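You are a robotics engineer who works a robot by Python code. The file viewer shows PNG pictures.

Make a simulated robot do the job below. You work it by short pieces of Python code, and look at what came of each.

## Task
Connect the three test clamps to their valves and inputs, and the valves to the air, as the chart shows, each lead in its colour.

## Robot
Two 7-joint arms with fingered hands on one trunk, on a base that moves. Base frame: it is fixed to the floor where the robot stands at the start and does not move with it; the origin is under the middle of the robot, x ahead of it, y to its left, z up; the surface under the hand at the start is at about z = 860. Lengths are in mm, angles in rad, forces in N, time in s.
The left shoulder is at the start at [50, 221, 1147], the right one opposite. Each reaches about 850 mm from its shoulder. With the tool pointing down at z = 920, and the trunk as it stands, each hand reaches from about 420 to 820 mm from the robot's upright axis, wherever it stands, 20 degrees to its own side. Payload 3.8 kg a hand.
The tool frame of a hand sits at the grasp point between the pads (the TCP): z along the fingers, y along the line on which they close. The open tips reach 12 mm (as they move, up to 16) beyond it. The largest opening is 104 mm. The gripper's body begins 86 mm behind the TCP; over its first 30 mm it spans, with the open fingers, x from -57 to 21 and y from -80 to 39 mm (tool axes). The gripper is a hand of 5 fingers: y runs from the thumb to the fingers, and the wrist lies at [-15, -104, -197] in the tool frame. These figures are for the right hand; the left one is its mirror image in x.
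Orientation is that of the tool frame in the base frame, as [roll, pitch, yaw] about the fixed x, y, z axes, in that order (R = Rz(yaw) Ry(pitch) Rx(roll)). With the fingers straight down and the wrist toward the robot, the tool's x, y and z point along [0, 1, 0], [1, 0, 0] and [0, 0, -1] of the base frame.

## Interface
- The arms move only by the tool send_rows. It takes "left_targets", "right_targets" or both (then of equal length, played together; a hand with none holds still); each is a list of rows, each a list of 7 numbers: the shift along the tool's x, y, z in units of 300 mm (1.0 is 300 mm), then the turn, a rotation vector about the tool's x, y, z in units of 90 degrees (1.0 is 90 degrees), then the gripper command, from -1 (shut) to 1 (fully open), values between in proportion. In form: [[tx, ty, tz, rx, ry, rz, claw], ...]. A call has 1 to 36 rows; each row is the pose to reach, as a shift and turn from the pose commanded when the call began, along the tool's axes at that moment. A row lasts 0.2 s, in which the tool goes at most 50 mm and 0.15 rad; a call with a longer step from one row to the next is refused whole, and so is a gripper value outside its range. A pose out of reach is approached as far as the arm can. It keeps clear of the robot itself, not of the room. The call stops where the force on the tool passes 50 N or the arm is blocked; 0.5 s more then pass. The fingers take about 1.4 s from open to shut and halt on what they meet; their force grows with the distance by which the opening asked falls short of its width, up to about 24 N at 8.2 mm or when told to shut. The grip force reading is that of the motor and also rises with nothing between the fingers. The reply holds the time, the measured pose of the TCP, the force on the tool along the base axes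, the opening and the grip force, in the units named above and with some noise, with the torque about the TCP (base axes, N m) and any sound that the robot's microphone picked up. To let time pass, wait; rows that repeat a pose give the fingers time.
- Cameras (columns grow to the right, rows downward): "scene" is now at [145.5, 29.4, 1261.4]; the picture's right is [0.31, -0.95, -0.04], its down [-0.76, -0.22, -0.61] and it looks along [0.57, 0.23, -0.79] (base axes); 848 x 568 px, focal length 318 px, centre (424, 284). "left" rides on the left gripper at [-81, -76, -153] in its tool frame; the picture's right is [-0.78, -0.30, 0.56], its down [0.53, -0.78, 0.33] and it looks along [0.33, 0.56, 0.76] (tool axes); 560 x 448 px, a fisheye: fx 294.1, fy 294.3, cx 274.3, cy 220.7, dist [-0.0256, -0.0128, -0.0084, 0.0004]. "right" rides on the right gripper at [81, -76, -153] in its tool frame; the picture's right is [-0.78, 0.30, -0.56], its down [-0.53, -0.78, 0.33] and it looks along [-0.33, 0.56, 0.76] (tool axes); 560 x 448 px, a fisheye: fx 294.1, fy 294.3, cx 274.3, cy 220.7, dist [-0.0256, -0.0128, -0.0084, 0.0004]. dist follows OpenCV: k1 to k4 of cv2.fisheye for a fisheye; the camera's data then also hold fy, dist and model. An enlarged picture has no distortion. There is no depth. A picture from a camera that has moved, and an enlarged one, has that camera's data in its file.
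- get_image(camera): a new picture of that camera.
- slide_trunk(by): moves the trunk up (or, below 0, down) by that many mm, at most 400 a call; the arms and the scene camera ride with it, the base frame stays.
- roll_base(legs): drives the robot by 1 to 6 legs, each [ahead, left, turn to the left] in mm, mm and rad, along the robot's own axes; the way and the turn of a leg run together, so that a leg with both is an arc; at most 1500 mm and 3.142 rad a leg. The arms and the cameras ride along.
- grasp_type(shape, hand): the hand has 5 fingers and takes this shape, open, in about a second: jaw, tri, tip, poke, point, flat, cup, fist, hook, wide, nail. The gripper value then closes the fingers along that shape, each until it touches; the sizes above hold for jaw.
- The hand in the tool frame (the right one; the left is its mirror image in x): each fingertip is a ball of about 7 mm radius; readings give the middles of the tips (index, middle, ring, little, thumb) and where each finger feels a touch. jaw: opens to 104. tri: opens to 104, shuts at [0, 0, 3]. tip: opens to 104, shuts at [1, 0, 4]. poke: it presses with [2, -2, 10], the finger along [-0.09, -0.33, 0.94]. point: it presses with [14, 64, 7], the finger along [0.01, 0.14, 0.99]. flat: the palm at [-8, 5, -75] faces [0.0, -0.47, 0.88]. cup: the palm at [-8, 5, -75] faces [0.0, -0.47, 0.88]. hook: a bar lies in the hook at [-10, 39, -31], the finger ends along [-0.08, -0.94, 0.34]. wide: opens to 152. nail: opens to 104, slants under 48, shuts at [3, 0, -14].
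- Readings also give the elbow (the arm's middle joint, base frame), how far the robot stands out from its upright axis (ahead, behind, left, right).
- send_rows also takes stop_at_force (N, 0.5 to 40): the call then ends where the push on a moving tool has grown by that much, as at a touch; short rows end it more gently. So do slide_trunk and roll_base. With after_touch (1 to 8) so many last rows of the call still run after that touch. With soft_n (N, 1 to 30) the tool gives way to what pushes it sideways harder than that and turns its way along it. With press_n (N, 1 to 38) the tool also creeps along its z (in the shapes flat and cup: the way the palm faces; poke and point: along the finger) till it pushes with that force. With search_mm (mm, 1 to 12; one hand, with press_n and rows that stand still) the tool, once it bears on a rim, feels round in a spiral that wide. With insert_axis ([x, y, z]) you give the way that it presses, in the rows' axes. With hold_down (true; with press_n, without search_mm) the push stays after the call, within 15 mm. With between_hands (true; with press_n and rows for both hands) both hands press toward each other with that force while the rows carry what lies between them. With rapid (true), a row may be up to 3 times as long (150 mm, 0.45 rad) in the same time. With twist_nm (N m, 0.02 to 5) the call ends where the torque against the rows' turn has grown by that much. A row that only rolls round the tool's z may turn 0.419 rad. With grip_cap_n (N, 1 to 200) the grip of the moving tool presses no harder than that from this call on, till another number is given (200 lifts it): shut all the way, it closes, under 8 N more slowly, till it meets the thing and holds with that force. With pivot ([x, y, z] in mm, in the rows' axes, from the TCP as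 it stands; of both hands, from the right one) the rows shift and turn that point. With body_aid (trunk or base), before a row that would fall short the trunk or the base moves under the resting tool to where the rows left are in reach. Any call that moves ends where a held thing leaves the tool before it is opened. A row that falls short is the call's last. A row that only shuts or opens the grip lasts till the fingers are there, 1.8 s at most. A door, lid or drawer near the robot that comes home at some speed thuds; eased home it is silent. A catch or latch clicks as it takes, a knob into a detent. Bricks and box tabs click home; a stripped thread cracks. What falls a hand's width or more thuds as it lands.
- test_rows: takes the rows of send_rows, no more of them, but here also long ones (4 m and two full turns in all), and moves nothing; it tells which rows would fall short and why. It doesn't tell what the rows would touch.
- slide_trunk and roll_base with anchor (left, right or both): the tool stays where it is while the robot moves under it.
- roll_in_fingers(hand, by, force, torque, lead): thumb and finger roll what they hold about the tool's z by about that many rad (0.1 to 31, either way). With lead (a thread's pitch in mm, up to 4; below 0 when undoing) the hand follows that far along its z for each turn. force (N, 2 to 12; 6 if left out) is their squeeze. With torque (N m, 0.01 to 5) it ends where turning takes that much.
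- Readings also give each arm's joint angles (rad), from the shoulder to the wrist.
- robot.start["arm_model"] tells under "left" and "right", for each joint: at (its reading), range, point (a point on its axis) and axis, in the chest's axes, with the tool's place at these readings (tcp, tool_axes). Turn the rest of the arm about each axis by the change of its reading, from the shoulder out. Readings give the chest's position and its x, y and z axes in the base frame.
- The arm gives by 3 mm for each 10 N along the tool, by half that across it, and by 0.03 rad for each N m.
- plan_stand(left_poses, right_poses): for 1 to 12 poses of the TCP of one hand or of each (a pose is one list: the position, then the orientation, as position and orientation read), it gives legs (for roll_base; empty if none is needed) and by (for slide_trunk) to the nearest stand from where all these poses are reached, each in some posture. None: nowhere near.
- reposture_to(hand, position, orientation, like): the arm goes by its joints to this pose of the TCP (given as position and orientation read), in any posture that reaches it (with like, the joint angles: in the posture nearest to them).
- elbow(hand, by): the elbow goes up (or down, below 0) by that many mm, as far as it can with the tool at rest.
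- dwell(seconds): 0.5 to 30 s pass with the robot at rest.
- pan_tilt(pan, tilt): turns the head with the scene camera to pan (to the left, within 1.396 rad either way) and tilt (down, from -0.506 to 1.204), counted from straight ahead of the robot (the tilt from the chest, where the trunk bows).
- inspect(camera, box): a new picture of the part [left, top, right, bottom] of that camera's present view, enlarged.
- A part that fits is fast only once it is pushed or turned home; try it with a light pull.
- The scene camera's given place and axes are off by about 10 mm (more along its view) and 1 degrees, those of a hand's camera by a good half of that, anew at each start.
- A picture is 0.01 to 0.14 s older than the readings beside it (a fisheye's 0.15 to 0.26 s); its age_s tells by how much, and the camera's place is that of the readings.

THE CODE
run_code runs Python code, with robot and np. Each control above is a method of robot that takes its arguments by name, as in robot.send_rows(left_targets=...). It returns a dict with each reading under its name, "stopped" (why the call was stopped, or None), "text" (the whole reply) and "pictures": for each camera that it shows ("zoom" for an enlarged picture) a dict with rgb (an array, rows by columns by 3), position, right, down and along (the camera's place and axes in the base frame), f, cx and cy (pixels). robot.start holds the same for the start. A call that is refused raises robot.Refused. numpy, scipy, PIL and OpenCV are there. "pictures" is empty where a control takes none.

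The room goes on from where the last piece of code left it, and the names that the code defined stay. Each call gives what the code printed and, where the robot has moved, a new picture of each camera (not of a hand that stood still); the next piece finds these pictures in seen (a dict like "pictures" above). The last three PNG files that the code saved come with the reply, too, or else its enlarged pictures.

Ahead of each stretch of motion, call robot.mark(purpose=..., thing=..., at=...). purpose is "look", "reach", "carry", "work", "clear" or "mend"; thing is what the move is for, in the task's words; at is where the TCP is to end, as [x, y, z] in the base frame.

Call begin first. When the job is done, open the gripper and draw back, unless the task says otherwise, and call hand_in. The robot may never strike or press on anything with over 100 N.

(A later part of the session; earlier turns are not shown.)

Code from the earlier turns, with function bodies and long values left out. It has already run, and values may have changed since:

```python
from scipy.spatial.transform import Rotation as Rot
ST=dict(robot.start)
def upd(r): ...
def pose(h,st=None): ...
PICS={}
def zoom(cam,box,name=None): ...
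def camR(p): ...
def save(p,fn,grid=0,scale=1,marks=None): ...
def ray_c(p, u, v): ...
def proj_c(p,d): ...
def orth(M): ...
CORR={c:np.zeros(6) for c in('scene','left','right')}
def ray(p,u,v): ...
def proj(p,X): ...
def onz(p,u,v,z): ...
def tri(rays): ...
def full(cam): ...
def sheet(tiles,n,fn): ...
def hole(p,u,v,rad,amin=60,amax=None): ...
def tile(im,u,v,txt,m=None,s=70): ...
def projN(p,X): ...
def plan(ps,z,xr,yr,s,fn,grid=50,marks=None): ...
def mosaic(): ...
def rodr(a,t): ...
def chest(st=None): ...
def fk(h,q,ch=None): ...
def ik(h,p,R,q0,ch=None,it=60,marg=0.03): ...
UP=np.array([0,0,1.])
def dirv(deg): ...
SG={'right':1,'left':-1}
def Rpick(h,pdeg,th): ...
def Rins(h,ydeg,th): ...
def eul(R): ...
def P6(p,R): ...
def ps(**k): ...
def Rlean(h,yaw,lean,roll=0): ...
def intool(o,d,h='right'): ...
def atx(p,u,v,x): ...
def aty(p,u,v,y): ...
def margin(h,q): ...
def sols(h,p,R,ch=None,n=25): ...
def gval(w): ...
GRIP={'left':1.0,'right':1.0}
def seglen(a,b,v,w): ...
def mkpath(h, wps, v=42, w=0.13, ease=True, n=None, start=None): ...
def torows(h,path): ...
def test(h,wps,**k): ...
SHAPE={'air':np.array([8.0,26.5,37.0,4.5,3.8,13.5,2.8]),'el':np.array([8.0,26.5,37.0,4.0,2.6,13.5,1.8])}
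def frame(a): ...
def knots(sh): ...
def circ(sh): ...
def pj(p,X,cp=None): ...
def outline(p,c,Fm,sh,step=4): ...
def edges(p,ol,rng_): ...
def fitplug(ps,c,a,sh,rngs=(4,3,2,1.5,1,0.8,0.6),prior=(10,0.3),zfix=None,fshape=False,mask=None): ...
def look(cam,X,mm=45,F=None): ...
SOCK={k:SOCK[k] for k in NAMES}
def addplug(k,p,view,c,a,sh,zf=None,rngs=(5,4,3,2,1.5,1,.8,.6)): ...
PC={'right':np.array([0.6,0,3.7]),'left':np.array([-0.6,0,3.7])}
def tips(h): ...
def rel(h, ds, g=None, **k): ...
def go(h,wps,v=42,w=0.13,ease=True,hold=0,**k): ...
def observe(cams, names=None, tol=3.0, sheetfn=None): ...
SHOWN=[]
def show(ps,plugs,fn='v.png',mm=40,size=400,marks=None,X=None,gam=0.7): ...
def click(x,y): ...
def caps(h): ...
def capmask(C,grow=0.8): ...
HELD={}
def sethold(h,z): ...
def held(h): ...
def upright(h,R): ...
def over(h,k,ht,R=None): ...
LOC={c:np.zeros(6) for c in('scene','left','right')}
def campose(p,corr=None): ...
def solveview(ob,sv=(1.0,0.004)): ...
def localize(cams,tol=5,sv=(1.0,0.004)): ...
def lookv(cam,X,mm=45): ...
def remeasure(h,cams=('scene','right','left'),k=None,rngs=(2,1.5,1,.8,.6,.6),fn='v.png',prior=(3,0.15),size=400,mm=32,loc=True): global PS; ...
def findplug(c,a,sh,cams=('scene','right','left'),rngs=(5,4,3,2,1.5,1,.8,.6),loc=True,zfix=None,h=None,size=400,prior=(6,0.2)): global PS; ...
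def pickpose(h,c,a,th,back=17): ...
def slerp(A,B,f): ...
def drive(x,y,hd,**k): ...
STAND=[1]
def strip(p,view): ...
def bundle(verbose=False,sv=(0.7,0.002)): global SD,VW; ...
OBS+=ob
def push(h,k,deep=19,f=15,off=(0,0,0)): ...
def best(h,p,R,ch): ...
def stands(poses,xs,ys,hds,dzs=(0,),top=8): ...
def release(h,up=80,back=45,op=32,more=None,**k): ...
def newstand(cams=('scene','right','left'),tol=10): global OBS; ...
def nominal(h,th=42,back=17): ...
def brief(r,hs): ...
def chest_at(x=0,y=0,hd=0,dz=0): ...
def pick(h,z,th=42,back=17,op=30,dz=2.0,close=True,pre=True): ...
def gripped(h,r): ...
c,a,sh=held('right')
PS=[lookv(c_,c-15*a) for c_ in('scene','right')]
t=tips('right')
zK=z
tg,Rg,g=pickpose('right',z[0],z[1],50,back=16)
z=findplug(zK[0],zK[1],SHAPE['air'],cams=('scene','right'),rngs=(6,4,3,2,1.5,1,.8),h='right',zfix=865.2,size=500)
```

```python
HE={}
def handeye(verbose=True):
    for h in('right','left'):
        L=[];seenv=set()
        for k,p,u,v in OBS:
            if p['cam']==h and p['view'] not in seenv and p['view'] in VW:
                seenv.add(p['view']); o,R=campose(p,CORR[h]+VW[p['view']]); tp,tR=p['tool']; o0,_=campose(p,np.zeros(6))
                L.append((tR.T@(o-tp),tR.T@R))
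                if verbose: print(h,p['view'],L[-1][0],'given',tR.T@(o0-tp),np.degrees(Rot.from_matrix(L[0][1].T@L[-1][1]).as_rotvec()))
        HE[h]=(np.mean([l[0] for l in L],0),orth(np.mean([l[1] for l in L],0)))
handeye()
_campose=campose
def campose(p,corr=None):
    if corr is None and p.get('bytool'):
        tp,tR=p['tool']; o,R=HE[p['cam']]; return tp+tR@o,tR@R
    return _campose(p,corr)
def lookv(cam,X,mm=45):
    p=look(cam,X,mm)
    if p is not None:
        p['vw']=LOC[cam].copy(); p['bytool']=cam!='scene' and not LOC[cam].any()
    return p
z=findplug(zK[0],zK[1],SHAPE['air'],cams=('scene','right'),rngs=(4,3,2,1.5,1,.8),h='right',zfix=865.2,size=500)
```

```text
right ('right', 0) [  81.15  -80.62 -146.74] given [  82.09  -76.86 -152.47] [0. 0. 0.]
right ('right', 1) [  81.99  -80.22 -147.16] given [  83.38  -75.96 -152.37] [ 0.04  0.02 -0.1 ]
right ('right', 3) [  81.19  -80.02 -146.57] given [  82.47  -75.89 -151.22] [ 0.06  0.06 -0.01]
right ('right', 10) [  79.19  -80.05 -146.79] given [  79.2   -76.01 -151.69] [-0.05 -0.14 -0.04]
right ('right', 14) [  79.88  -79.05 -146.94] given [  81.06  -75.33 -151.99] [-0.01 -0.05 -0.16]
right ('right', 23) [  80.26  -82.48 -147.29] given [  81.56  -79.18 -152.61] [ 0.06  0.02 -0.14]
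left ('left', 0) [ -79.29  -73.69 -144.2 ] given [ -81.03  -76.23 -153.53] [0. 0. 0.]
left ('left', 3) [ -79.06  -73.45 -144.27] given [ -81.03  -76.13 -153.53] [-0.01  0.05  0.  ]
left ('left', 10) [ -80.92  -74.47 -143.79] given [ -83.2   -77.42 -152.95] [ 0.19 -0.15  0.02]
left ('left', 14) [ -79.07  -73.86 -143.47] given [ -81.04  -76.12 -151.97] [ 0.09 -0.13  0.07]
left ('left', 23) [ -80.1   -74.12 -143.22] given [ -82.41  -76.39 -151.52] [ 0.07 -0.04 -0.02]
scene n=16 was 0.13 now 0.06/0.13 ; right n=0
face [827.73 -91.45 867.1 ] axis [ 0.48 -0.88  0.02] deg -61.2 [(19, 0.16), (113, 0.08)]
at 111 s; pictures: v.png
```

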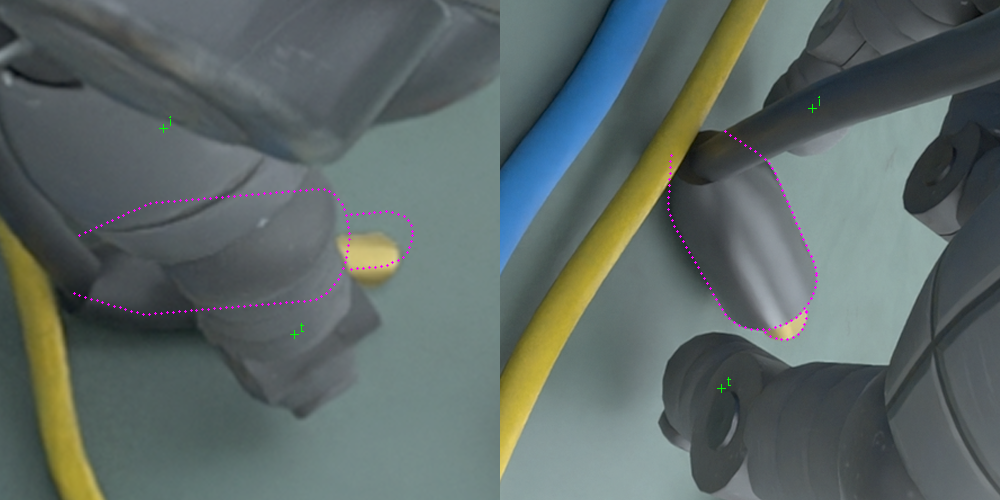

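```python
z=(z[0],z[1]*[1,1,0],z[2])
r=pick('right',z,th=50,back=16,dz=1.5,pre=False); print(gripped('right',r))
print(ST['right_fingertips'])
c,a,sh=held('right'); PS=[lookv(c_,c-15*a) for c_ in('scene','right')]
t=tips('right'); show(PS,[(c,a,sh)],size=400,mm=35,marks={'i':t[0],'t':t[1]},gam=0.55)
```

```text
right t 112.2 p [818.5, -75.7, 871.7] F [1.8, -0.4, 3.2] w 31.6 g 0.0 q [1.14, 0.71, -1.43, 0.9, 0.4, -0.8, 0.49]
    {'right_touch': [[3.1, 25.1, 11.7], None, None, None, [3.3, -27.0, 11.4]]}
  tips-g [-0.34 -1.02  1.89]
right t 113.1 p [818.4, -76.5, 873.5] F [0.8, -0.3, 0.3] w 12.7 g 3.8 q [1.14, 0.71, -1.43, 0.9, 0.4, -0.8, 0.49]
    {'right_touch': [[1.8, 9.2, 7.2], None, None, None, [0.1, -9.0, 3.1]]}
  held (array([-9.38, -2.69, 16.21]), array([-0.77, -0.  ,  0.64]))
False
[[1.4, 12.6, 4.8], [-7.1, -2.5, -46.8], [-24.9, -7.5, -55.0], [-36.8, -8.3, -62.5], [-0.4, -17.9, 2.9]]
at 113 s; pictures: scene, right, v.png
```

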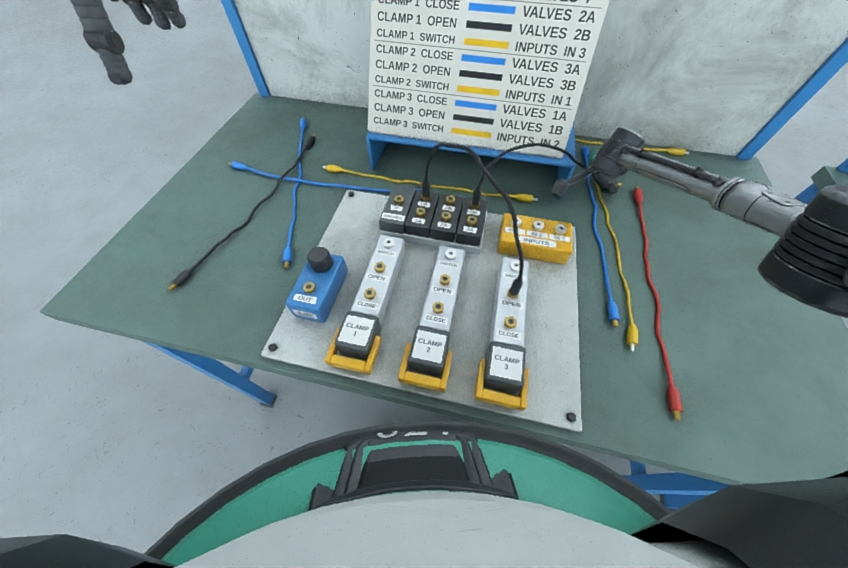

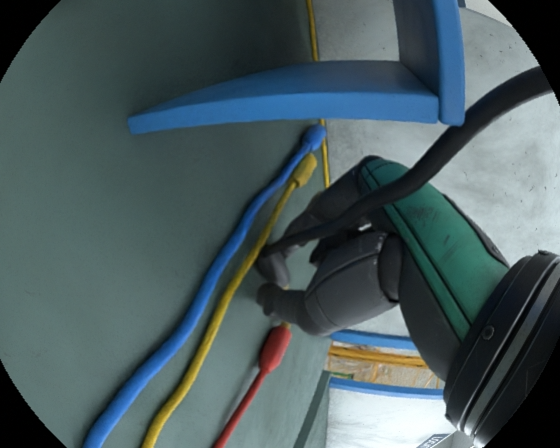

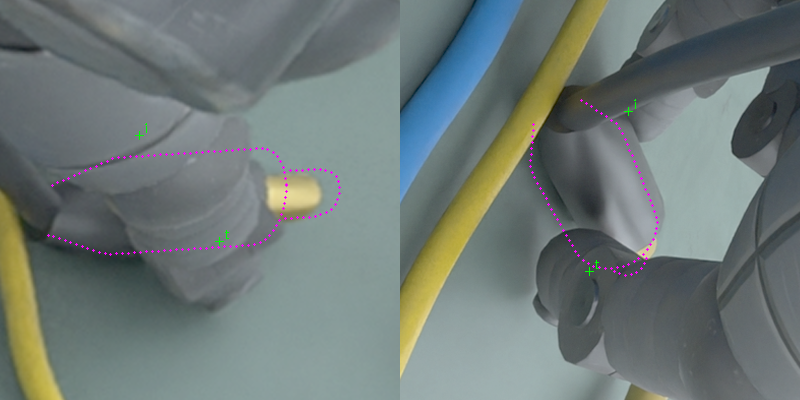

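```python
r=rel('right',[[0,0,0]]*4,g=-1); print(gripped('right',r),ST['right_fingertips'])
HELD['right']=nominal('right',50,15)+(SHAPE['air'],)
z=remeasure('right',cams=('scene','right'),rngs=(3,2,1.5,1,.8))
```

```text
right t 114.5 p [818.3, -76.3, 873.3] F [-0.6, -0.7, -0.4] w 10.9 g 10.9 q [1.14, 0.71, -1.43, 0.9, 0.4, -0.81, 0.49]
    {'right_touch': [[1.4, 5.4, 3.5], None, None, None, [0.4, -9.8, 3.0]]}
False [[1.1, 10.1, 4.4], [-8.4, -2.9, -58.0], [-25.6, -6.7, -64.2], [-37.0, -6.8, -69.3], [0.2, -15.9, 3.3]]
scene n=16 was 0.16 now 0.05/0.11 ; right n=0
tool face [-12.37   2.57  21.35] axis [-0.79  0.05  0.61] | base axis [ 0.52 -0.85  0.03] fit [(10, 0.22), (59, 0.2)]
at 115 s; pictures: scene, v.png
```

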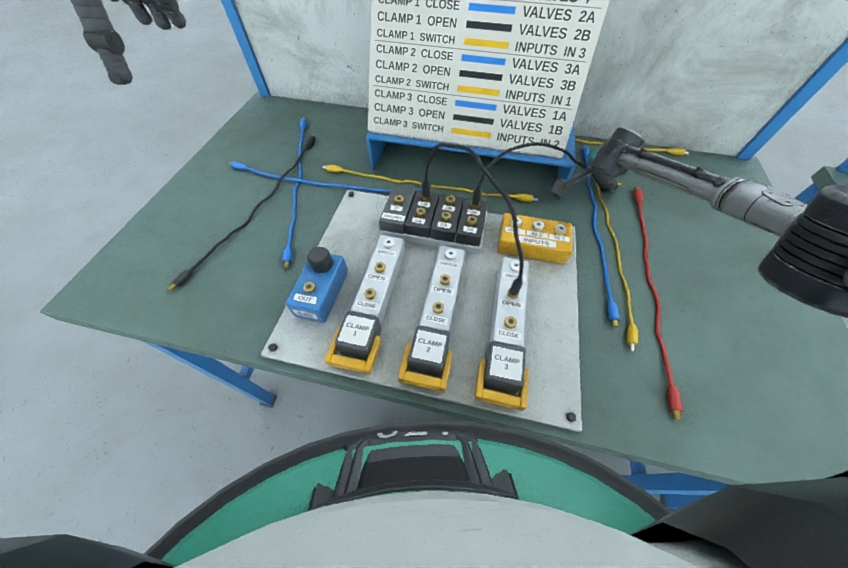

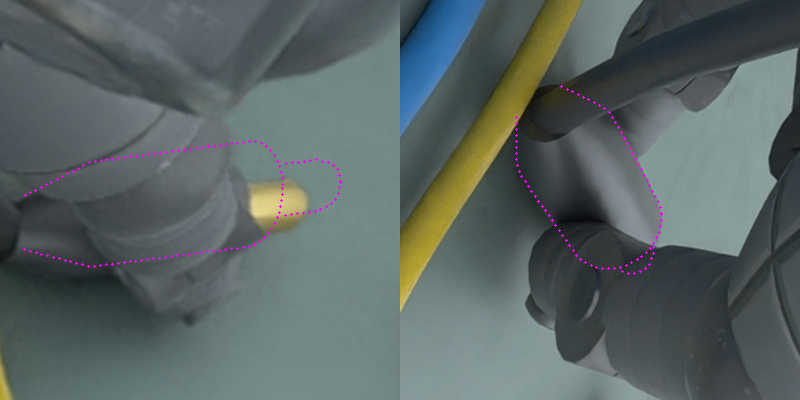

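```python
HELD['right']=nominal('right',50,14)+(SHAPE['air'],)
p0,R0=pose('right'); Ri=Rins('right',5,48)
robot.mark(purpose='carry',thing='second black lead to CLAMP 2 OPEN',at=(SOCK['O2']+[0,0,20]).tolist())
W=[(p0+[0,-3,30],R0,-1,15),(p0+[-45,-25,130],slerp(R0,Ri,0.3),-1),([580,-40,1130],Ri,-1)]
t=test('right',W); print(t)
for ch in [(-20,110,0,100),(-60,80,5,100),(-70,110,0,100),(-70,140,-5,100),(-100,100,0,100)]:
    print(ch,[round(float(best(h,p,R,chest_at(*ch))[0]),2) for h,p,R in [('right',SOCK['O2']+[0,0,20],Rins('right',-15,48)),('right',SOCK['O2']+[-30,0,240],Rins('right',-15,48)),('right',[580,-40,1130],Ri),('right',[490,-118,868],Rpick('right',197,50)),('right',SOCK['3A']+[0,0,20],Rins('right',30,42))]])
if t.startswith('every'): r=go('right',W,grip_cap_n=30)
```

```text
every row is in reach
right fingertips at the last pose, as now bent (base frame): [[590.0, -33.0, 1128.0], [581.0, -86.0, 1163.0], [579.0, -102.0, 1154.0], [581.0, -115.0, 1149.0], [565.0, -37.0, 1128.0]]
(-20, 110, 0, 100) [0.37, 0.06, 1.02, -1.0, 0.8]
(-60, 80, 5, 100) [0.48, 0.18, 1.11, -1.0, 0.74]
(-70, 110, 0, 100) [0.52, 0.21, 1.07, -1.0, 0.61]
(-70, 140, -5, 100) [0.53, 0.23, 0.99, -1.0, 0.48]
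(-100, 100, 0, 100) [0.63, 0.33, 0.96, -1.0, -1.0]
right t 118.3 p [587.4, -37.7, 1126.5] F [-0.3, -1.0, -0.3] w 0.0 g 13.9 q [1.18, 1.81, -1.2, 2.13, 1.7, -0.49, 0.96]
   STOPPED: stopped in row 16 (right hand): the held thing left the tool; the commanded pose is now the measured one {'heard': 'thud'}
  err [ 7.4  2.3 -3.5] [-2.13 -0.45 -0.22]
at 119 s; pictures: scene, right
```

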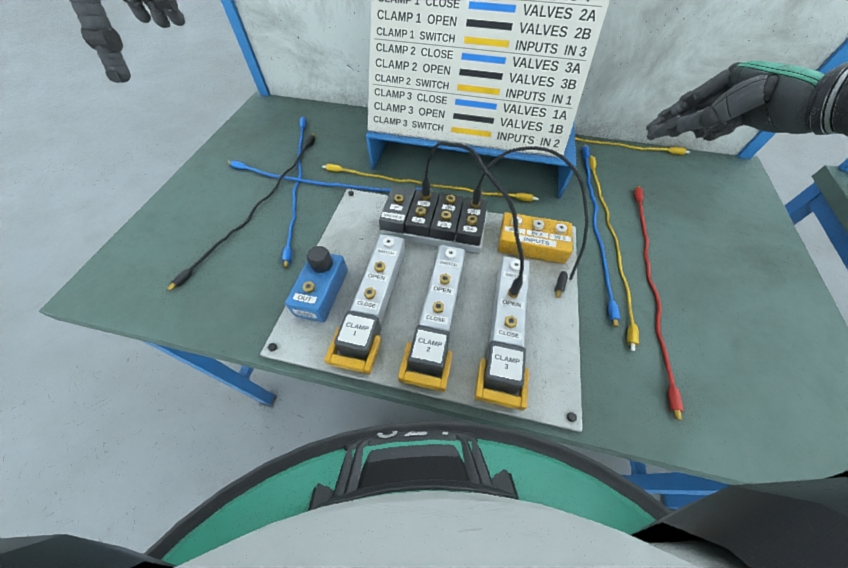

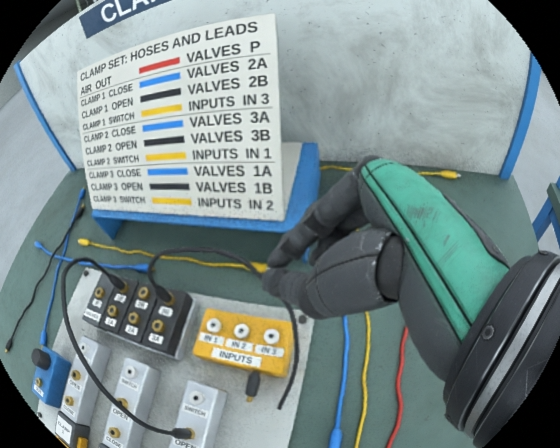

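```python
a=zoom('scene',[490,220,640,320],'a'); b=zoom('right',[200,330,320,448],'b'); c=zoom('scene',[400,110,640,330],'c')
```

```text
at 120 s; pictures: 1464_zoom.png, 1465_zoom.png, 1466_zoom.png
```

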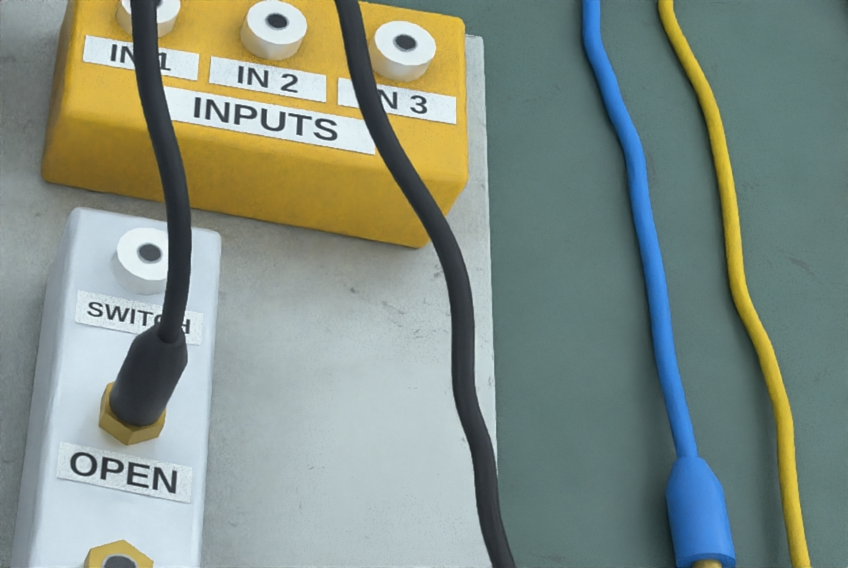

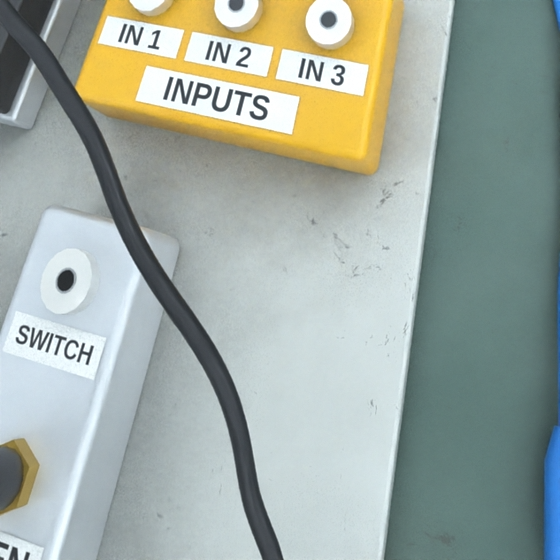

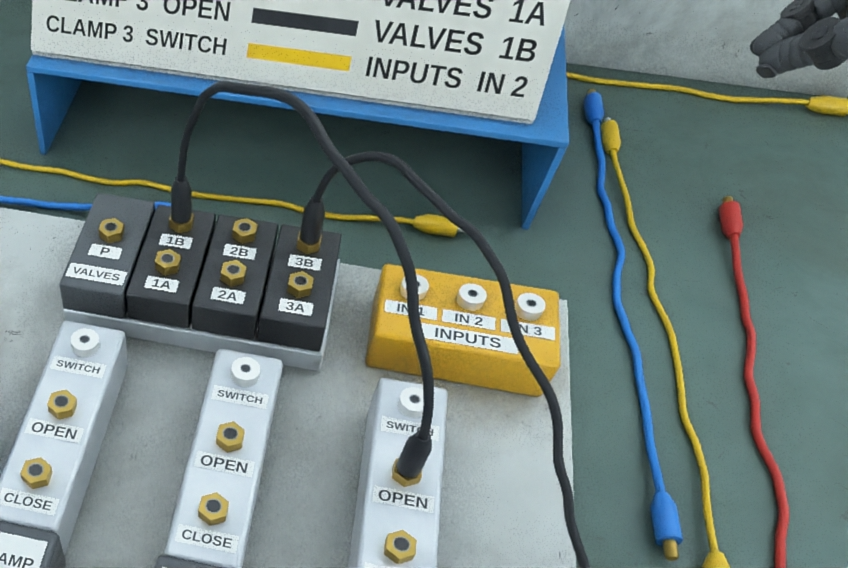

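```python
a=zoom('scene',[500,290,690,417],'a'); save(a,'a.png',grid=50); save(full('scene'),'b.png')
```

```text
at 120 s; pictures: a.png, b.png
```

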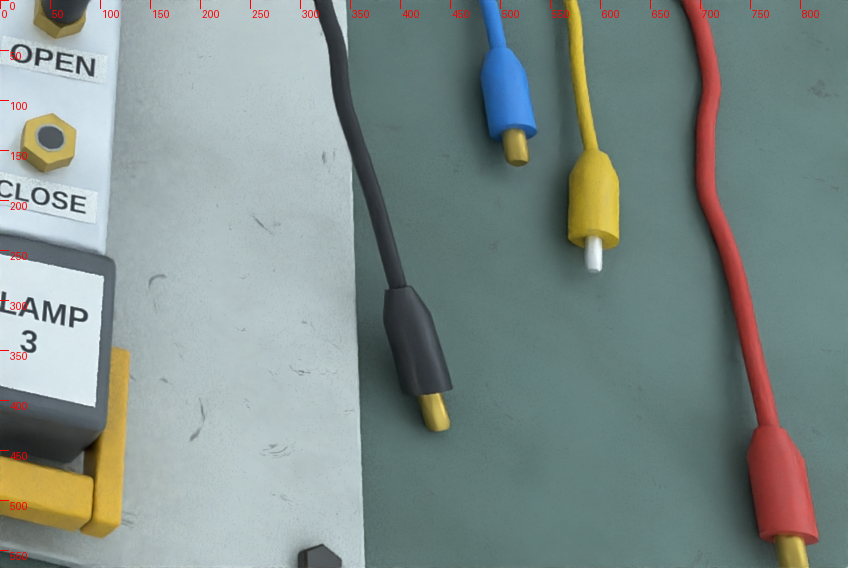

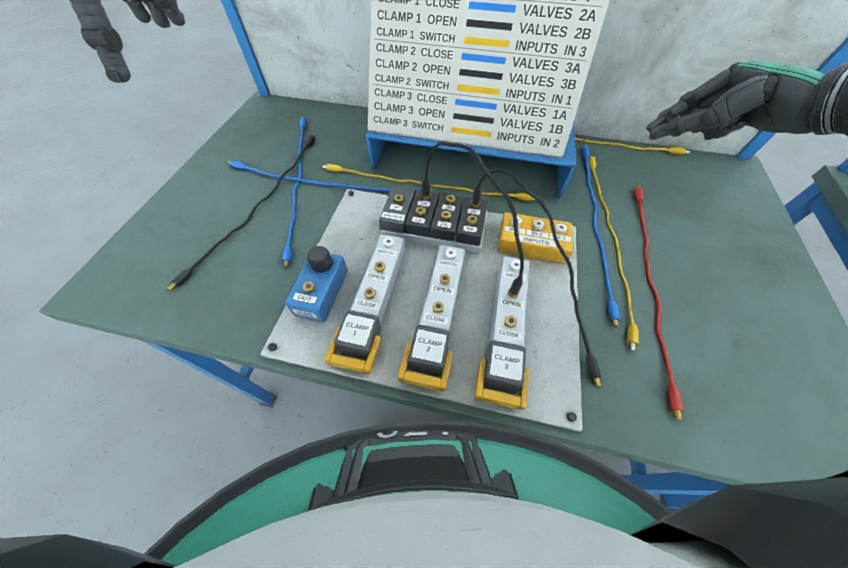

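```python
localize(['scene']); A=PICS['a']; A['vw']=LOC['scene'].copy()
tp,rr=onz(A,438,428,865.2),onz(A,399,288,865.2); a=(tp-rr)/np.linalg.norm(tp-rr)
z=findplug(tp-13*a,a,SHAPE['air'],cams=('scene',),loc=False,zfix=865.2); zK=z
print('board corner',onz(A,352,160,863),onz(A,364,560,863))
for th in (48,54):
    tg,Rg,g=pickpose('right',z[0],z[1],th); print(th,tg,'cam',tg+Rg@[81,-80,-147],'wrist',tg+Rg@[-15,-104,-197])
for ch in [(25,50,27,100),(-20,110,0,100),(-20,160,0,100),(-60,160,0,100),(-20,200,-10,100),(-60,110,10,100),(-60,200,0,100),(0,160,-10,100),(-40,240,-10,100)]:
    print(ch,[(lambda b:(round(float(b[0]),2),None if b[1] is None else b[1].round(1).tolist()))(best(h,p,R,chest_at(*ch))) for h,p,R in [('right',tg,Rg),('right',SOCK['O2']+[0,0,20],Rins('right',-15,50))]])
```

```text
scene n=16 was 0.14 now 0.06/0.19
face [ 345.25 -108.44  859.54] axis [-0.79 -0.53 -0.32] deg -146.2 [(187, 0.03)]
board corner [424.03 -68.66 863.  ] [277.31 -94.89 863.  ]
48 [360.3  -98.35 868.17] cam [447.49  56.37 923.21] wrist [ 402.66   55.22 1024.61]
54 [360.02 -98.54 868.37] cam [441.71  52.49 939.68] wrist [ 388.24   45.56 1036.56]
(25, 50, 27, 100) [(0.23, [1.7, 0.8, -2.3, 2.1, 1.5, -1.8, 2.5]), (0.13, [0.8, 0.9, -1.6, 2.4, -0.3, -1.4, 2.7])]
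(-20, 110, 0, 100) [(0.27, [1.7, 0.3, -2.3, 1.6, 1.4, -1.7, 2.1]), (0.37, [0.4, 0.6, -1.1, 2.1, -0.1, -0.9, 1.9])]
(-20, 160, 0, 100) [(0.25, [1.7, 0.5, -2.3, 1.7, 1.3, -1.7, 2.0]), (0.3, [0.4, 0.8, -1.0, 2.2, -0.0, -0.8, 2.0])]
(-60, 160, 0, 100) [(0.3, [1.6, 0.4, -2.3, 1.5, 1.3, -1.7, 1.9]), (0.42, [0.5, 0.7, -1.0, 2.1, 0.1, -0.8, 1.9])]
(-20, 200, -10, 100) [(0.3, [1.6, 0.4, -2.2, 1.6, 1.2, -1.7, 1.9]), (0.38, [0.5, 0.8, -1.1, 2.1, 0.2, -0.7, 1.8])]
(-60, 110, 10, 100) [(0.24, [1.7, 0.5, -2.3, 1.6, 1.4, -1.7, 2.1]), (0.37, [0.4, 0.7, -1.0, 2.1, -0.1, -0.9, 2.0])]
(-60, 200, 0, 100) [(0.3, [1.6, 0.6, -2.2, 1.6, 1.2, -1.7, 1.9]), (0.38, [0.4, 0.9, -1.0, 2.1, 0.1, -0.7, 1.9])]
(0, 160, -10, 100) [(0.27, [1.7, 0.3, -2.3, 1.6, 1.3, -1.7, 2.0]), (0.35, [0.8, 0.7, -1.4, 2.2, -0.0, -0.8, 2.1])]
(-40, 240, -10, 100) [(0.31, [1.6, 0.5, -2.2, 1.5, 1.1, -1.7, 1.7]), (0.43, [0.5, 0.8, -1.0, 2.1, 0.3, -0.6, 1.7])]
at 120 s; pictures: v.png
```

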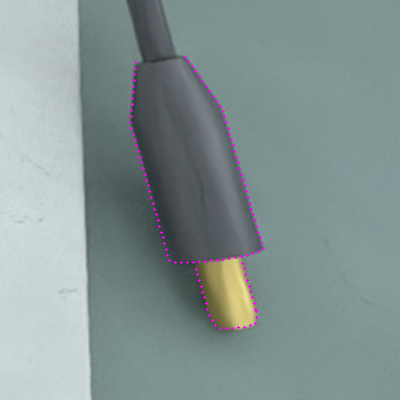

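```python
P_old=PS[0]
robot.mark(purpose='mend',thing='second black lead, fallen plug',at=[360,-98,872])
r=drive(-45,135,0); brief(r,['right'])
newstand()
def carry_over(p,s):
    # picture from an older stand, expressed in the present frame
    t=SD[s]; cen=np.array([450,180,0.]); Rz=rodr(UP,-t[2]); q=dict(p)
    q['position']=Rz@(np.array(p['position'])-cen-[t[0],t[1],0])+cen
    for k in('right','down','along'): q[k]=Rz@np.array(p[k])
    return q
localize(['scene','left'])
ps_=[carry_over(P_old,STAND[0]-1),lookv('scene',zK[0]-10*zK[1]),lookv('left',zK[0]-10*zK[1])]; ps_=[p for p in ps_ if p is not None]
z=fitplug(ps_[:2],zK[0]+[0,0,4],zK[1],SHAPE['air'],rngs=(5,4,3,2,1.5,1,.8,.6)); print(z); show(ps_,[z[:3]])
```

```text
base [-46.1, 131.1, -0.006] took 4.5 None None
right t 122.8 p [414.7, -200.8, 1126.3] F [0.1, 0.1, 1.0] w 0.0 g 23.6 q [1.18, 1.81, -1.2, 2.13, 1.7, -0.49, 0.96]
[('scene', 17), ('right', 14), ('left', 14)]
scene [ 0.5   8.46 -6.66] [-0.57  0.23  0.37]
left [2.27 1.33 8.36] [-0.21 -0.27  0.27]
right [-2.77  4.76  1.7 ] [-0.03 -0.08 -0.32]
O2 [390.96 168.62 918.55] plug z 865.9337387796631 stands {0: [-0.32, 1.2, -0.01], 1: [-0.58, -1.57, -0.06], 2: [-0.18, 0.85, -0.01], 3: [-0.66, 0.26, -0.04], 4: [0.0, -0.0, 0.0]}
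scene n=17 was 0.39 now 0.06/0.15 ; left n=14 was 0.82 now 0.05/0.12
(array([ 333.8 , -100.04,  885.32]), array([-0.89, -0.45, -0.08]), array([ 8.1 , 25.7 , 37.  ,  4.15,  4.  , 13.  ,  3.3 ]), [(151, 0.16), (101, 0.24)])
at 123 s; pictures: scene, right, left, v.png
```

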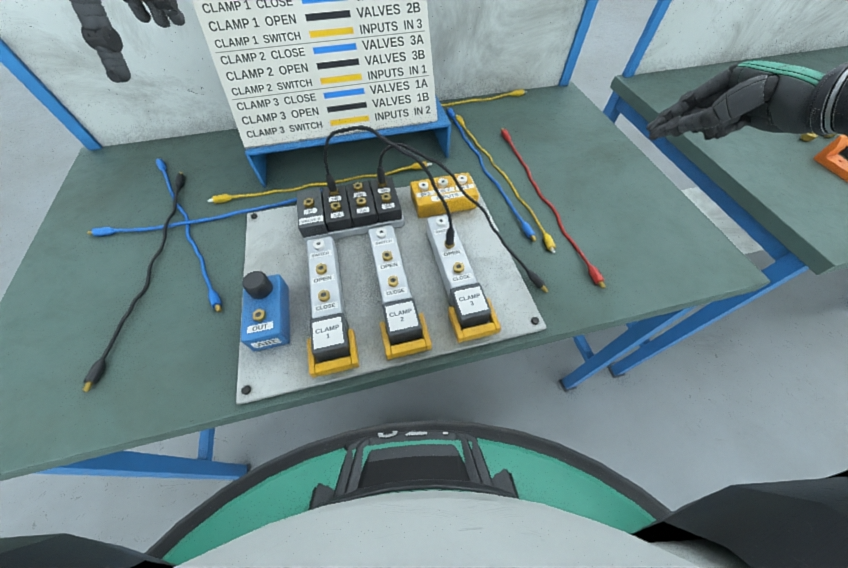

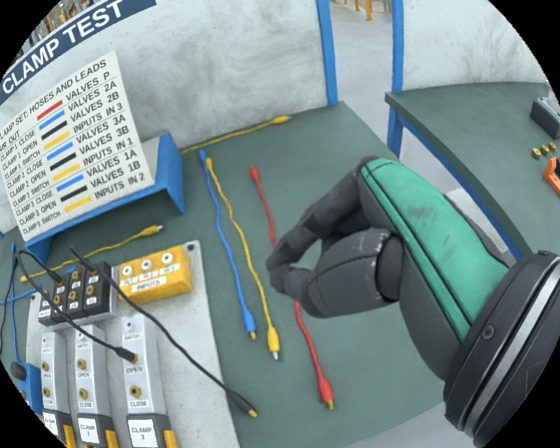

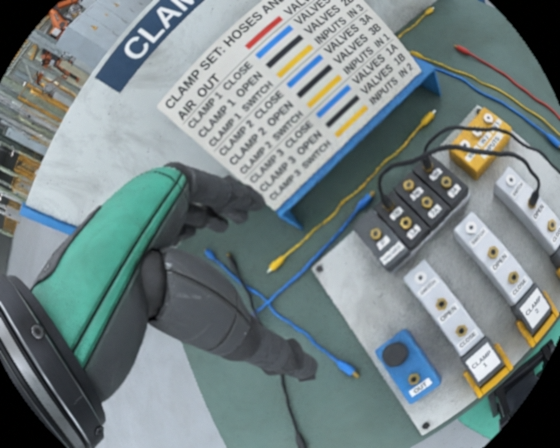

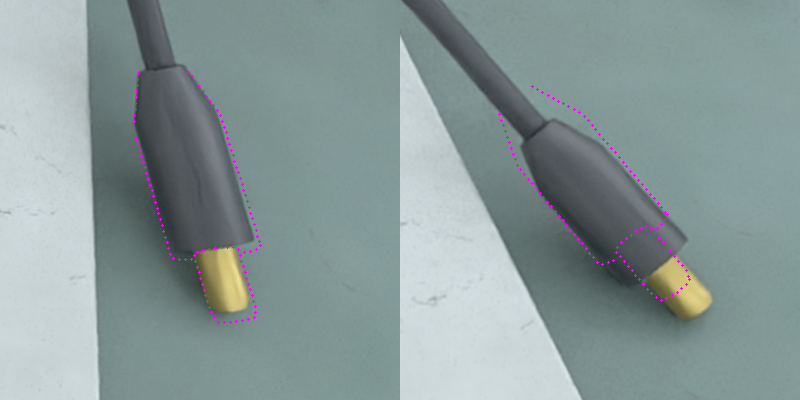

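```python
tp=tri([click(227,305),click(697,308)]); rr=tri([click(162,68),click(537,134)]); print(tp,rr)
a=tp[0]-rr[0]; print(np.linalg.norm(a)); a/=np.linalg.norm(a)
z=findplug(tp[0]-13*a,a,SHAPE['air'],cams=('scene','right'),rngs=(3,2,1.5,1,.8,.6)); zK=z
Fs=full('scene'); Fs['vw']=LOC['scene']; Fr=full('right'); Fr['vw']=LOC['right']
o,d=click(0,130); print(onz(PS[0],*[(x-SHOWN[0][1][i,2])/SHOWN[0][1][0,0] for i,x in enumerate((0,130))],863))
```

```text
(array([ 326.82, -111.46,  872.97]), [4.0833126954739924, 4.0833126954739685]) (array([383.43, -98.93, 853.49]), [3.560796320394787, 3.5607963203947004])
61.16148586140086
scene n=17 was 0.39 now 0.06/0.15 ; right n=14 was 0.24 now 0.10/0.40
face [ 338.66 -109.36  870.43] axis [-0.92 -0.37  0.1 ] deg -158.3 [(157, 0.13), (69, 0.16)]
[370.47 -73.91 863.  ]
at 123 s; pictures: v.png
```

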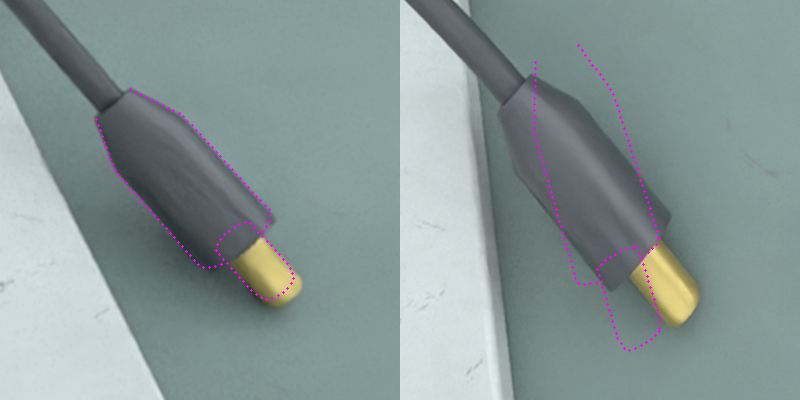

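```python
def seed(tips_,rears,sh,**k):
    tp=tri([click(*q) for q in tips_]); rr=tri([click(*q) for q in rears]); a=tp[0]-rr[0]; print('tip',tp,'rear',rr,'len',round(np.linalg.norm(a),1)); a/=np.linalg.norm(a)
    return (tp[0]+rr[0])/2+12*a,a
c,a=seed([(289,295),(685,316)],[(110,101),(516,90)],SHAPE['air'])
z=findplug(c,a,SHAPE['air'],cams=('scene','right'),rngs=(2,1.5,1,.8,.6),loc=False); zK=z
for el in (55,60,65):
    tg,Rg,g=pickpose('right',z[0],z[1],el); print(el,g,'cam',tg+Rg@[81,-80,-147],'wrist',tg+Rg@[-15,-104,-197],best('right',tg,Rg,chest())[:2])
```

```text
tip (array([ 329.66, -120.09,  862.92]), [0.14376749282964568, 0.1437674928294459]) rear (array([366.25, -90.84, 877.1 ]), [0.23696686714334045, 0.23696686714345075]) len 48.9
face [ 339.53 -112.51  865.74] axis [-0.72 -0.61 -0.34] deg -139.9 [(179, 0.01), (192, 0.0)]
55 [ 351.78 -102.2   871.47] cam [416.76  57.08 948.8 ] wrist [ 363.08   43.27 1044.82] (np.float64(0.2999999999999998), array([ 1.67,  0.42, -2.27,  1.67,  1.26, -1.71,  1.98]))
60 [ 351.78 -102.2   871.47] cam [411.16  52.37 961.78] wrist [ 351.23   33.28 1053.08] (np.float64(0.30455361956458615), array([ 1.65,  0.5 , -2.21,  1.75,  1.17, -1.7 ,  2.03]))
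65 [ 351.78 -102.2   871.47] cam [404.72  46.94 974.07] wrist [ 338.87   22.88 1059.95] (np.float64(0.3050856195243141), array([ 1.62,  0.59, -2.15,  1.82,  1.08, -1.7 ,  2.07]))
at 123 s; pictures: v.png
```

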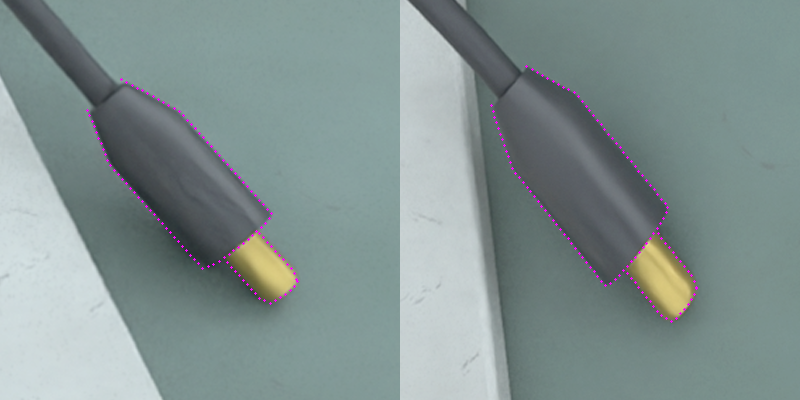

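```python
def Rplug(h,a,th,roll=0):
    # tool at th from the plug's axis a; roll>0 lifts the thumb
    a=np.array(a,float)/np.linalg.norm(a); dn=-UP-(-UP@a)*a; dn/=np.linalg.norm(dn)
    s,c=np.sin(np.radians(th)),np.cos(np.radians(th)); z=c*a+s*dn; x=SG[h]*(-s*a+c*dn); R=np.array([x,np.cross(z,x),z]).T
    Q=rodr(a,np.radians(roll)); 
    if roll and (Q@R)[2,1]*roll>0: Q=Q.T
    return Q@R
def grasp_pose(h,z,th,back=17,roll=0):
    R=Rplug(h,z[1],th,roll); g=z[0]-back*z[1]; return g-R@PC[h],R,g
tg,Rg,g=grasp_pose('right',zK,47,17,8); print(tg,'cam body',tg+Rg@[88,-91,-162],'wrist',tg+Rg@[-15,-104,-197],'y',Rg[:,1])
W=[(tg+[10,-70,150],slerp(pose('right')[1],Rg,0.8),gval(29)),(tg+[-8,-22,60],Rg,gval(29),32),(tg+[0,0,22],Rg,gval(29),18),(tg+[0,0,10],Rg,gval(29),10)]
t=test('right',W+[(tg,Rg)]); print(t)
if t.startswith('every'):
    r=go('right',W,hold=2,grip_cap_n=200)
    z=findplug(zK[0],zK[1],SHAPE['air'],cams=('scene','right'),rngs=(3,2,1.5,1,.8,.6),h='right',size=500)
```

```text
[ 352.76 -101.94  875.07] cam body [ 407.72   51.49 1000.4 ] wrist [ 346.04   -1.05 1074.13] y [ 0.67 -0.73 -0.13]
every row is in reach
right fingertips at the last pose, as now bent (base frame): [[355.0, -103.0, 871.0], [367.0, -96.0, 932.0], [358.0, -104.0, 945.0], [351.0, -110.0, 955.0], [347.0, -102.0, 875.0]]
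right t 126.8 p [351.6, -101.1, 884.6] F [-0.1, 0.8, -0.1] w 28.7 g 0.1 q [1.08, 0.78, -1.44, 1.87, 0.72, -1.93, 1.71]
  err [-1.16  0.84 -0.47] [ 0.05 -0.13  0.03]
scene n=17 was 0.57 now 0.07/0.16 ; right n=0
face [ 339.44 -112.    865.99] axis [-0.66 -0.67 -0.34] deg -134.9 [(115, 0.15), (55, 0.16)]
at 127 s; pictures: scene, right, v.png
```

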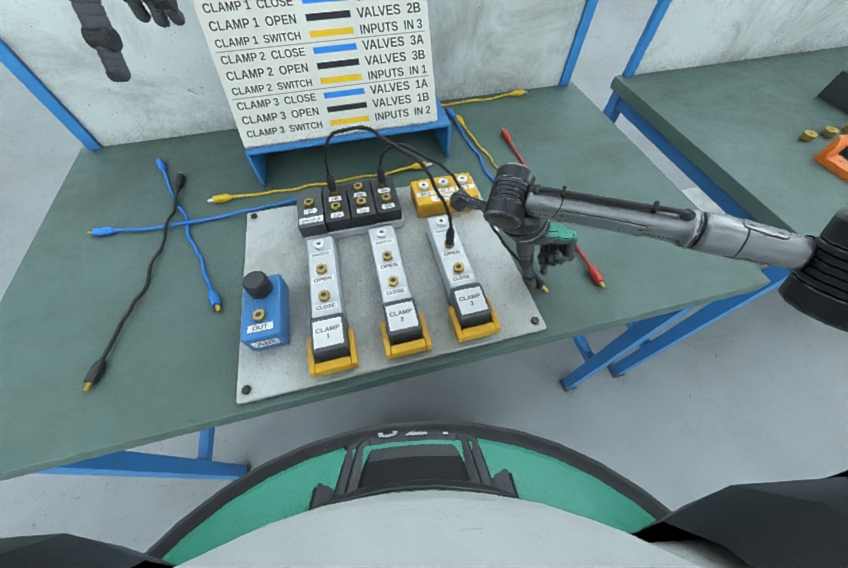

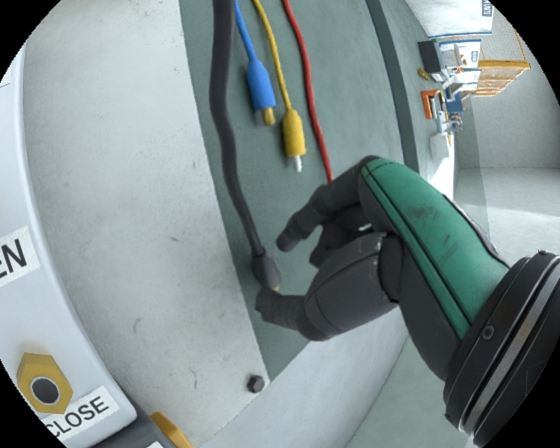

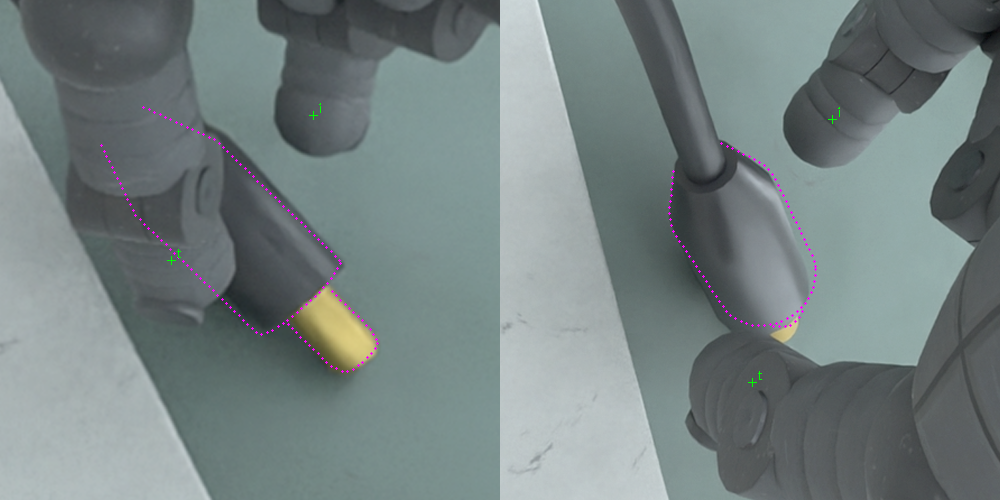

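```python
def settle_close(h,tg,R,g,dz=0.0):
    p=pose(h)[0]; ht=(p-tg)[2]
    P=[(tg+[0,0,d],R,GRIP[h]) for d in (dz+7,dz+4.5,dz+2.5,dz+1,dz,dz) if d<ht-0.3 or d==dz]
    r=upd(robot.send_rows(**{h+'_targets':torows(h,P)},stop_at_force=2.5)); brief(r,[h]); e=tips(h).mean(0)-g; print('  tips-g',e)
    if np.abs(e).max()>4.5: print('NOT CLOSED'); return r
    if r.get(h+'_touch') and r[h+'_ft_force'][2]>1.5:
        rows=[[0,0,0.7],[0,0,0.7],[0,0,0.7]]; gs=[GRIP[h],-1,-1]
    else: rows=[[0,0,0]]*2; gs=[-1,-1]
    r=rel(h,rows,g=gs); print('  gripped',gripped(h,r),ST[h+'_fingertips'][0],ST[h+'_fingertips'][4]); return r
r=settle_close('right',tg,Rg,g,dz=-0.5)
HELD['right']=nominal('right',47,17)+(SHAPE['air'],)
c,a,sh=held('right'); PS=[lookv(c_,c-15*a) for c_ in('scene','right')]
t=tips('right'); show(PS,[(c,a,sh)],size=400,mm=35,marks={'i':t[0],'t':t[1]},gam=0.55)
```

```text
right t 128.5 p [354.5, -104.3, 874.8] F [0.3, -0.7, 2.6] w 27.3 g 0.1 q [1.06, 0.78, -1.45, 1.85, 0.71, -1.91, 1.7]
    {'right_touch': [[2.9, 23.0, 11.9], None, None, None, [2.5, -27.9, 8.6]]}
  tips-g [ 1.06 -2.43  0.02]
right t 130.4 p [352.7, -104.3, 874.1] F [0.8, 0.1, 0.2] w 9.2 g 23.6 q [1.06, 0.78, -1.45, 1.86, 0.71, -1.91, 1.71]
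    {'right_touch': [[0.7, 9.1, 4.0], None, None, None, [0.6, -6.5, 3.1]]}
  gripped True [1.4, 12.2, 3.9] [0.2, -11.3, 2.7]
at 130 s; pictures: scene, right, v.png
```

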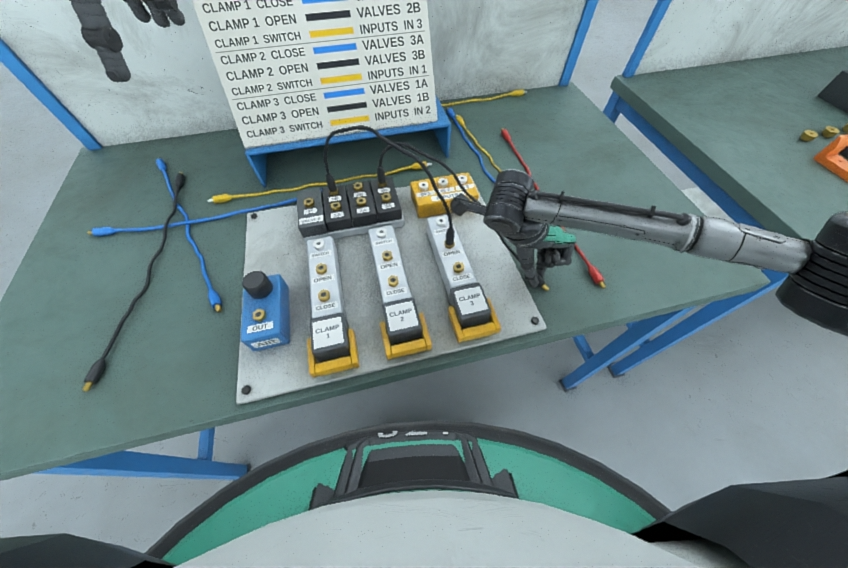

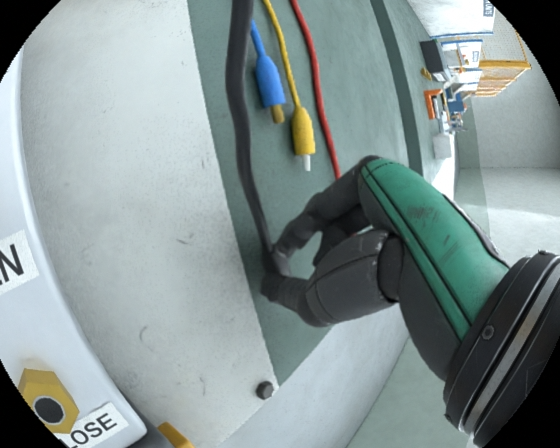

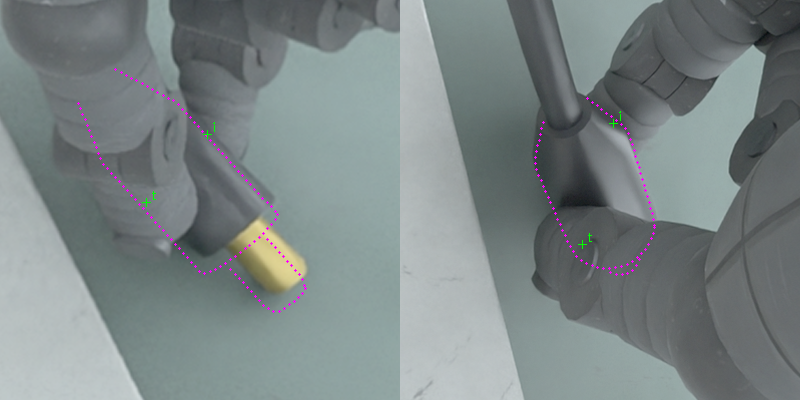

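```python
HELD['right']=nominal('right',47,14)+(SHAPE['air'],)
p0,R0=pose('right'); p1,R1=over('right','O2',14,Rins('right',-12,47))
robot.mark(purpose='carry',thing='second black lead to CLAMP 2 OPEN',at=p1.tolist())
W=[(p0+[0,-10,30],R0,-1,15),(p0+[30,-10,130],slerp(R0,R1,0.45),-1,35),([450,-50,1150],slerp(R0,R1,0.95),-1),([420,80,1185],R1,-1),([380,172,1130],R1,-1),(p1+[-15,3,60],R1,-1,32),(p1,R1,-1,16)]
t=test('right',W); print(t)
if t.startswith('every'):
    r=go('right',W,v=38,w=0.11,hold=2)
    if not r['stopped']: z=remeasure('right',k='O2',rngs=(4,3,2,1.5,1,.8,.6))
```

```text
every row is in reach
right fingertips at the last pose, as now bent (base frame): [[403.0, 168.0, 961.0], [378.0, 123.0, 993.0], [371.0, 107.0, 987.0], [367.0, 95.0, 982.0], [380.0, 170.0, 960.0]]
right t 136.7 p [390.8, 166.5, 961.0] F [-0.4, -0.4, 0.5] w 9.1 g 24.3 q [0.88, 0.78, -1.38, 2.14, 0.15, -0.9, 2.11]
    {'right_touch': [[1.8, 8.3, 3.8], None, None, None, [1.0, -6.8, 3.5]]}
  err [ 1.1   1.66 -0.21] [0.   0.1  0.09]
scene n=13 was 0.55 now 0.06/0.20 ; right n=12 was 0.66 now 0.05/0.11 ; left n=14 was 1.81 now 0.06/0.18
tool face [-12.52  -0.18  13.39] axis [-0.78 -0.06  0.62] | base axis [-0.08 -0.07 -0.99] fit [(52, 0.15), (62, 0.1), (66, 0.16)]
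tip - socket [-1.1  -1.75 11.23]
at 137 s; pictures: scene, right, v.png
```

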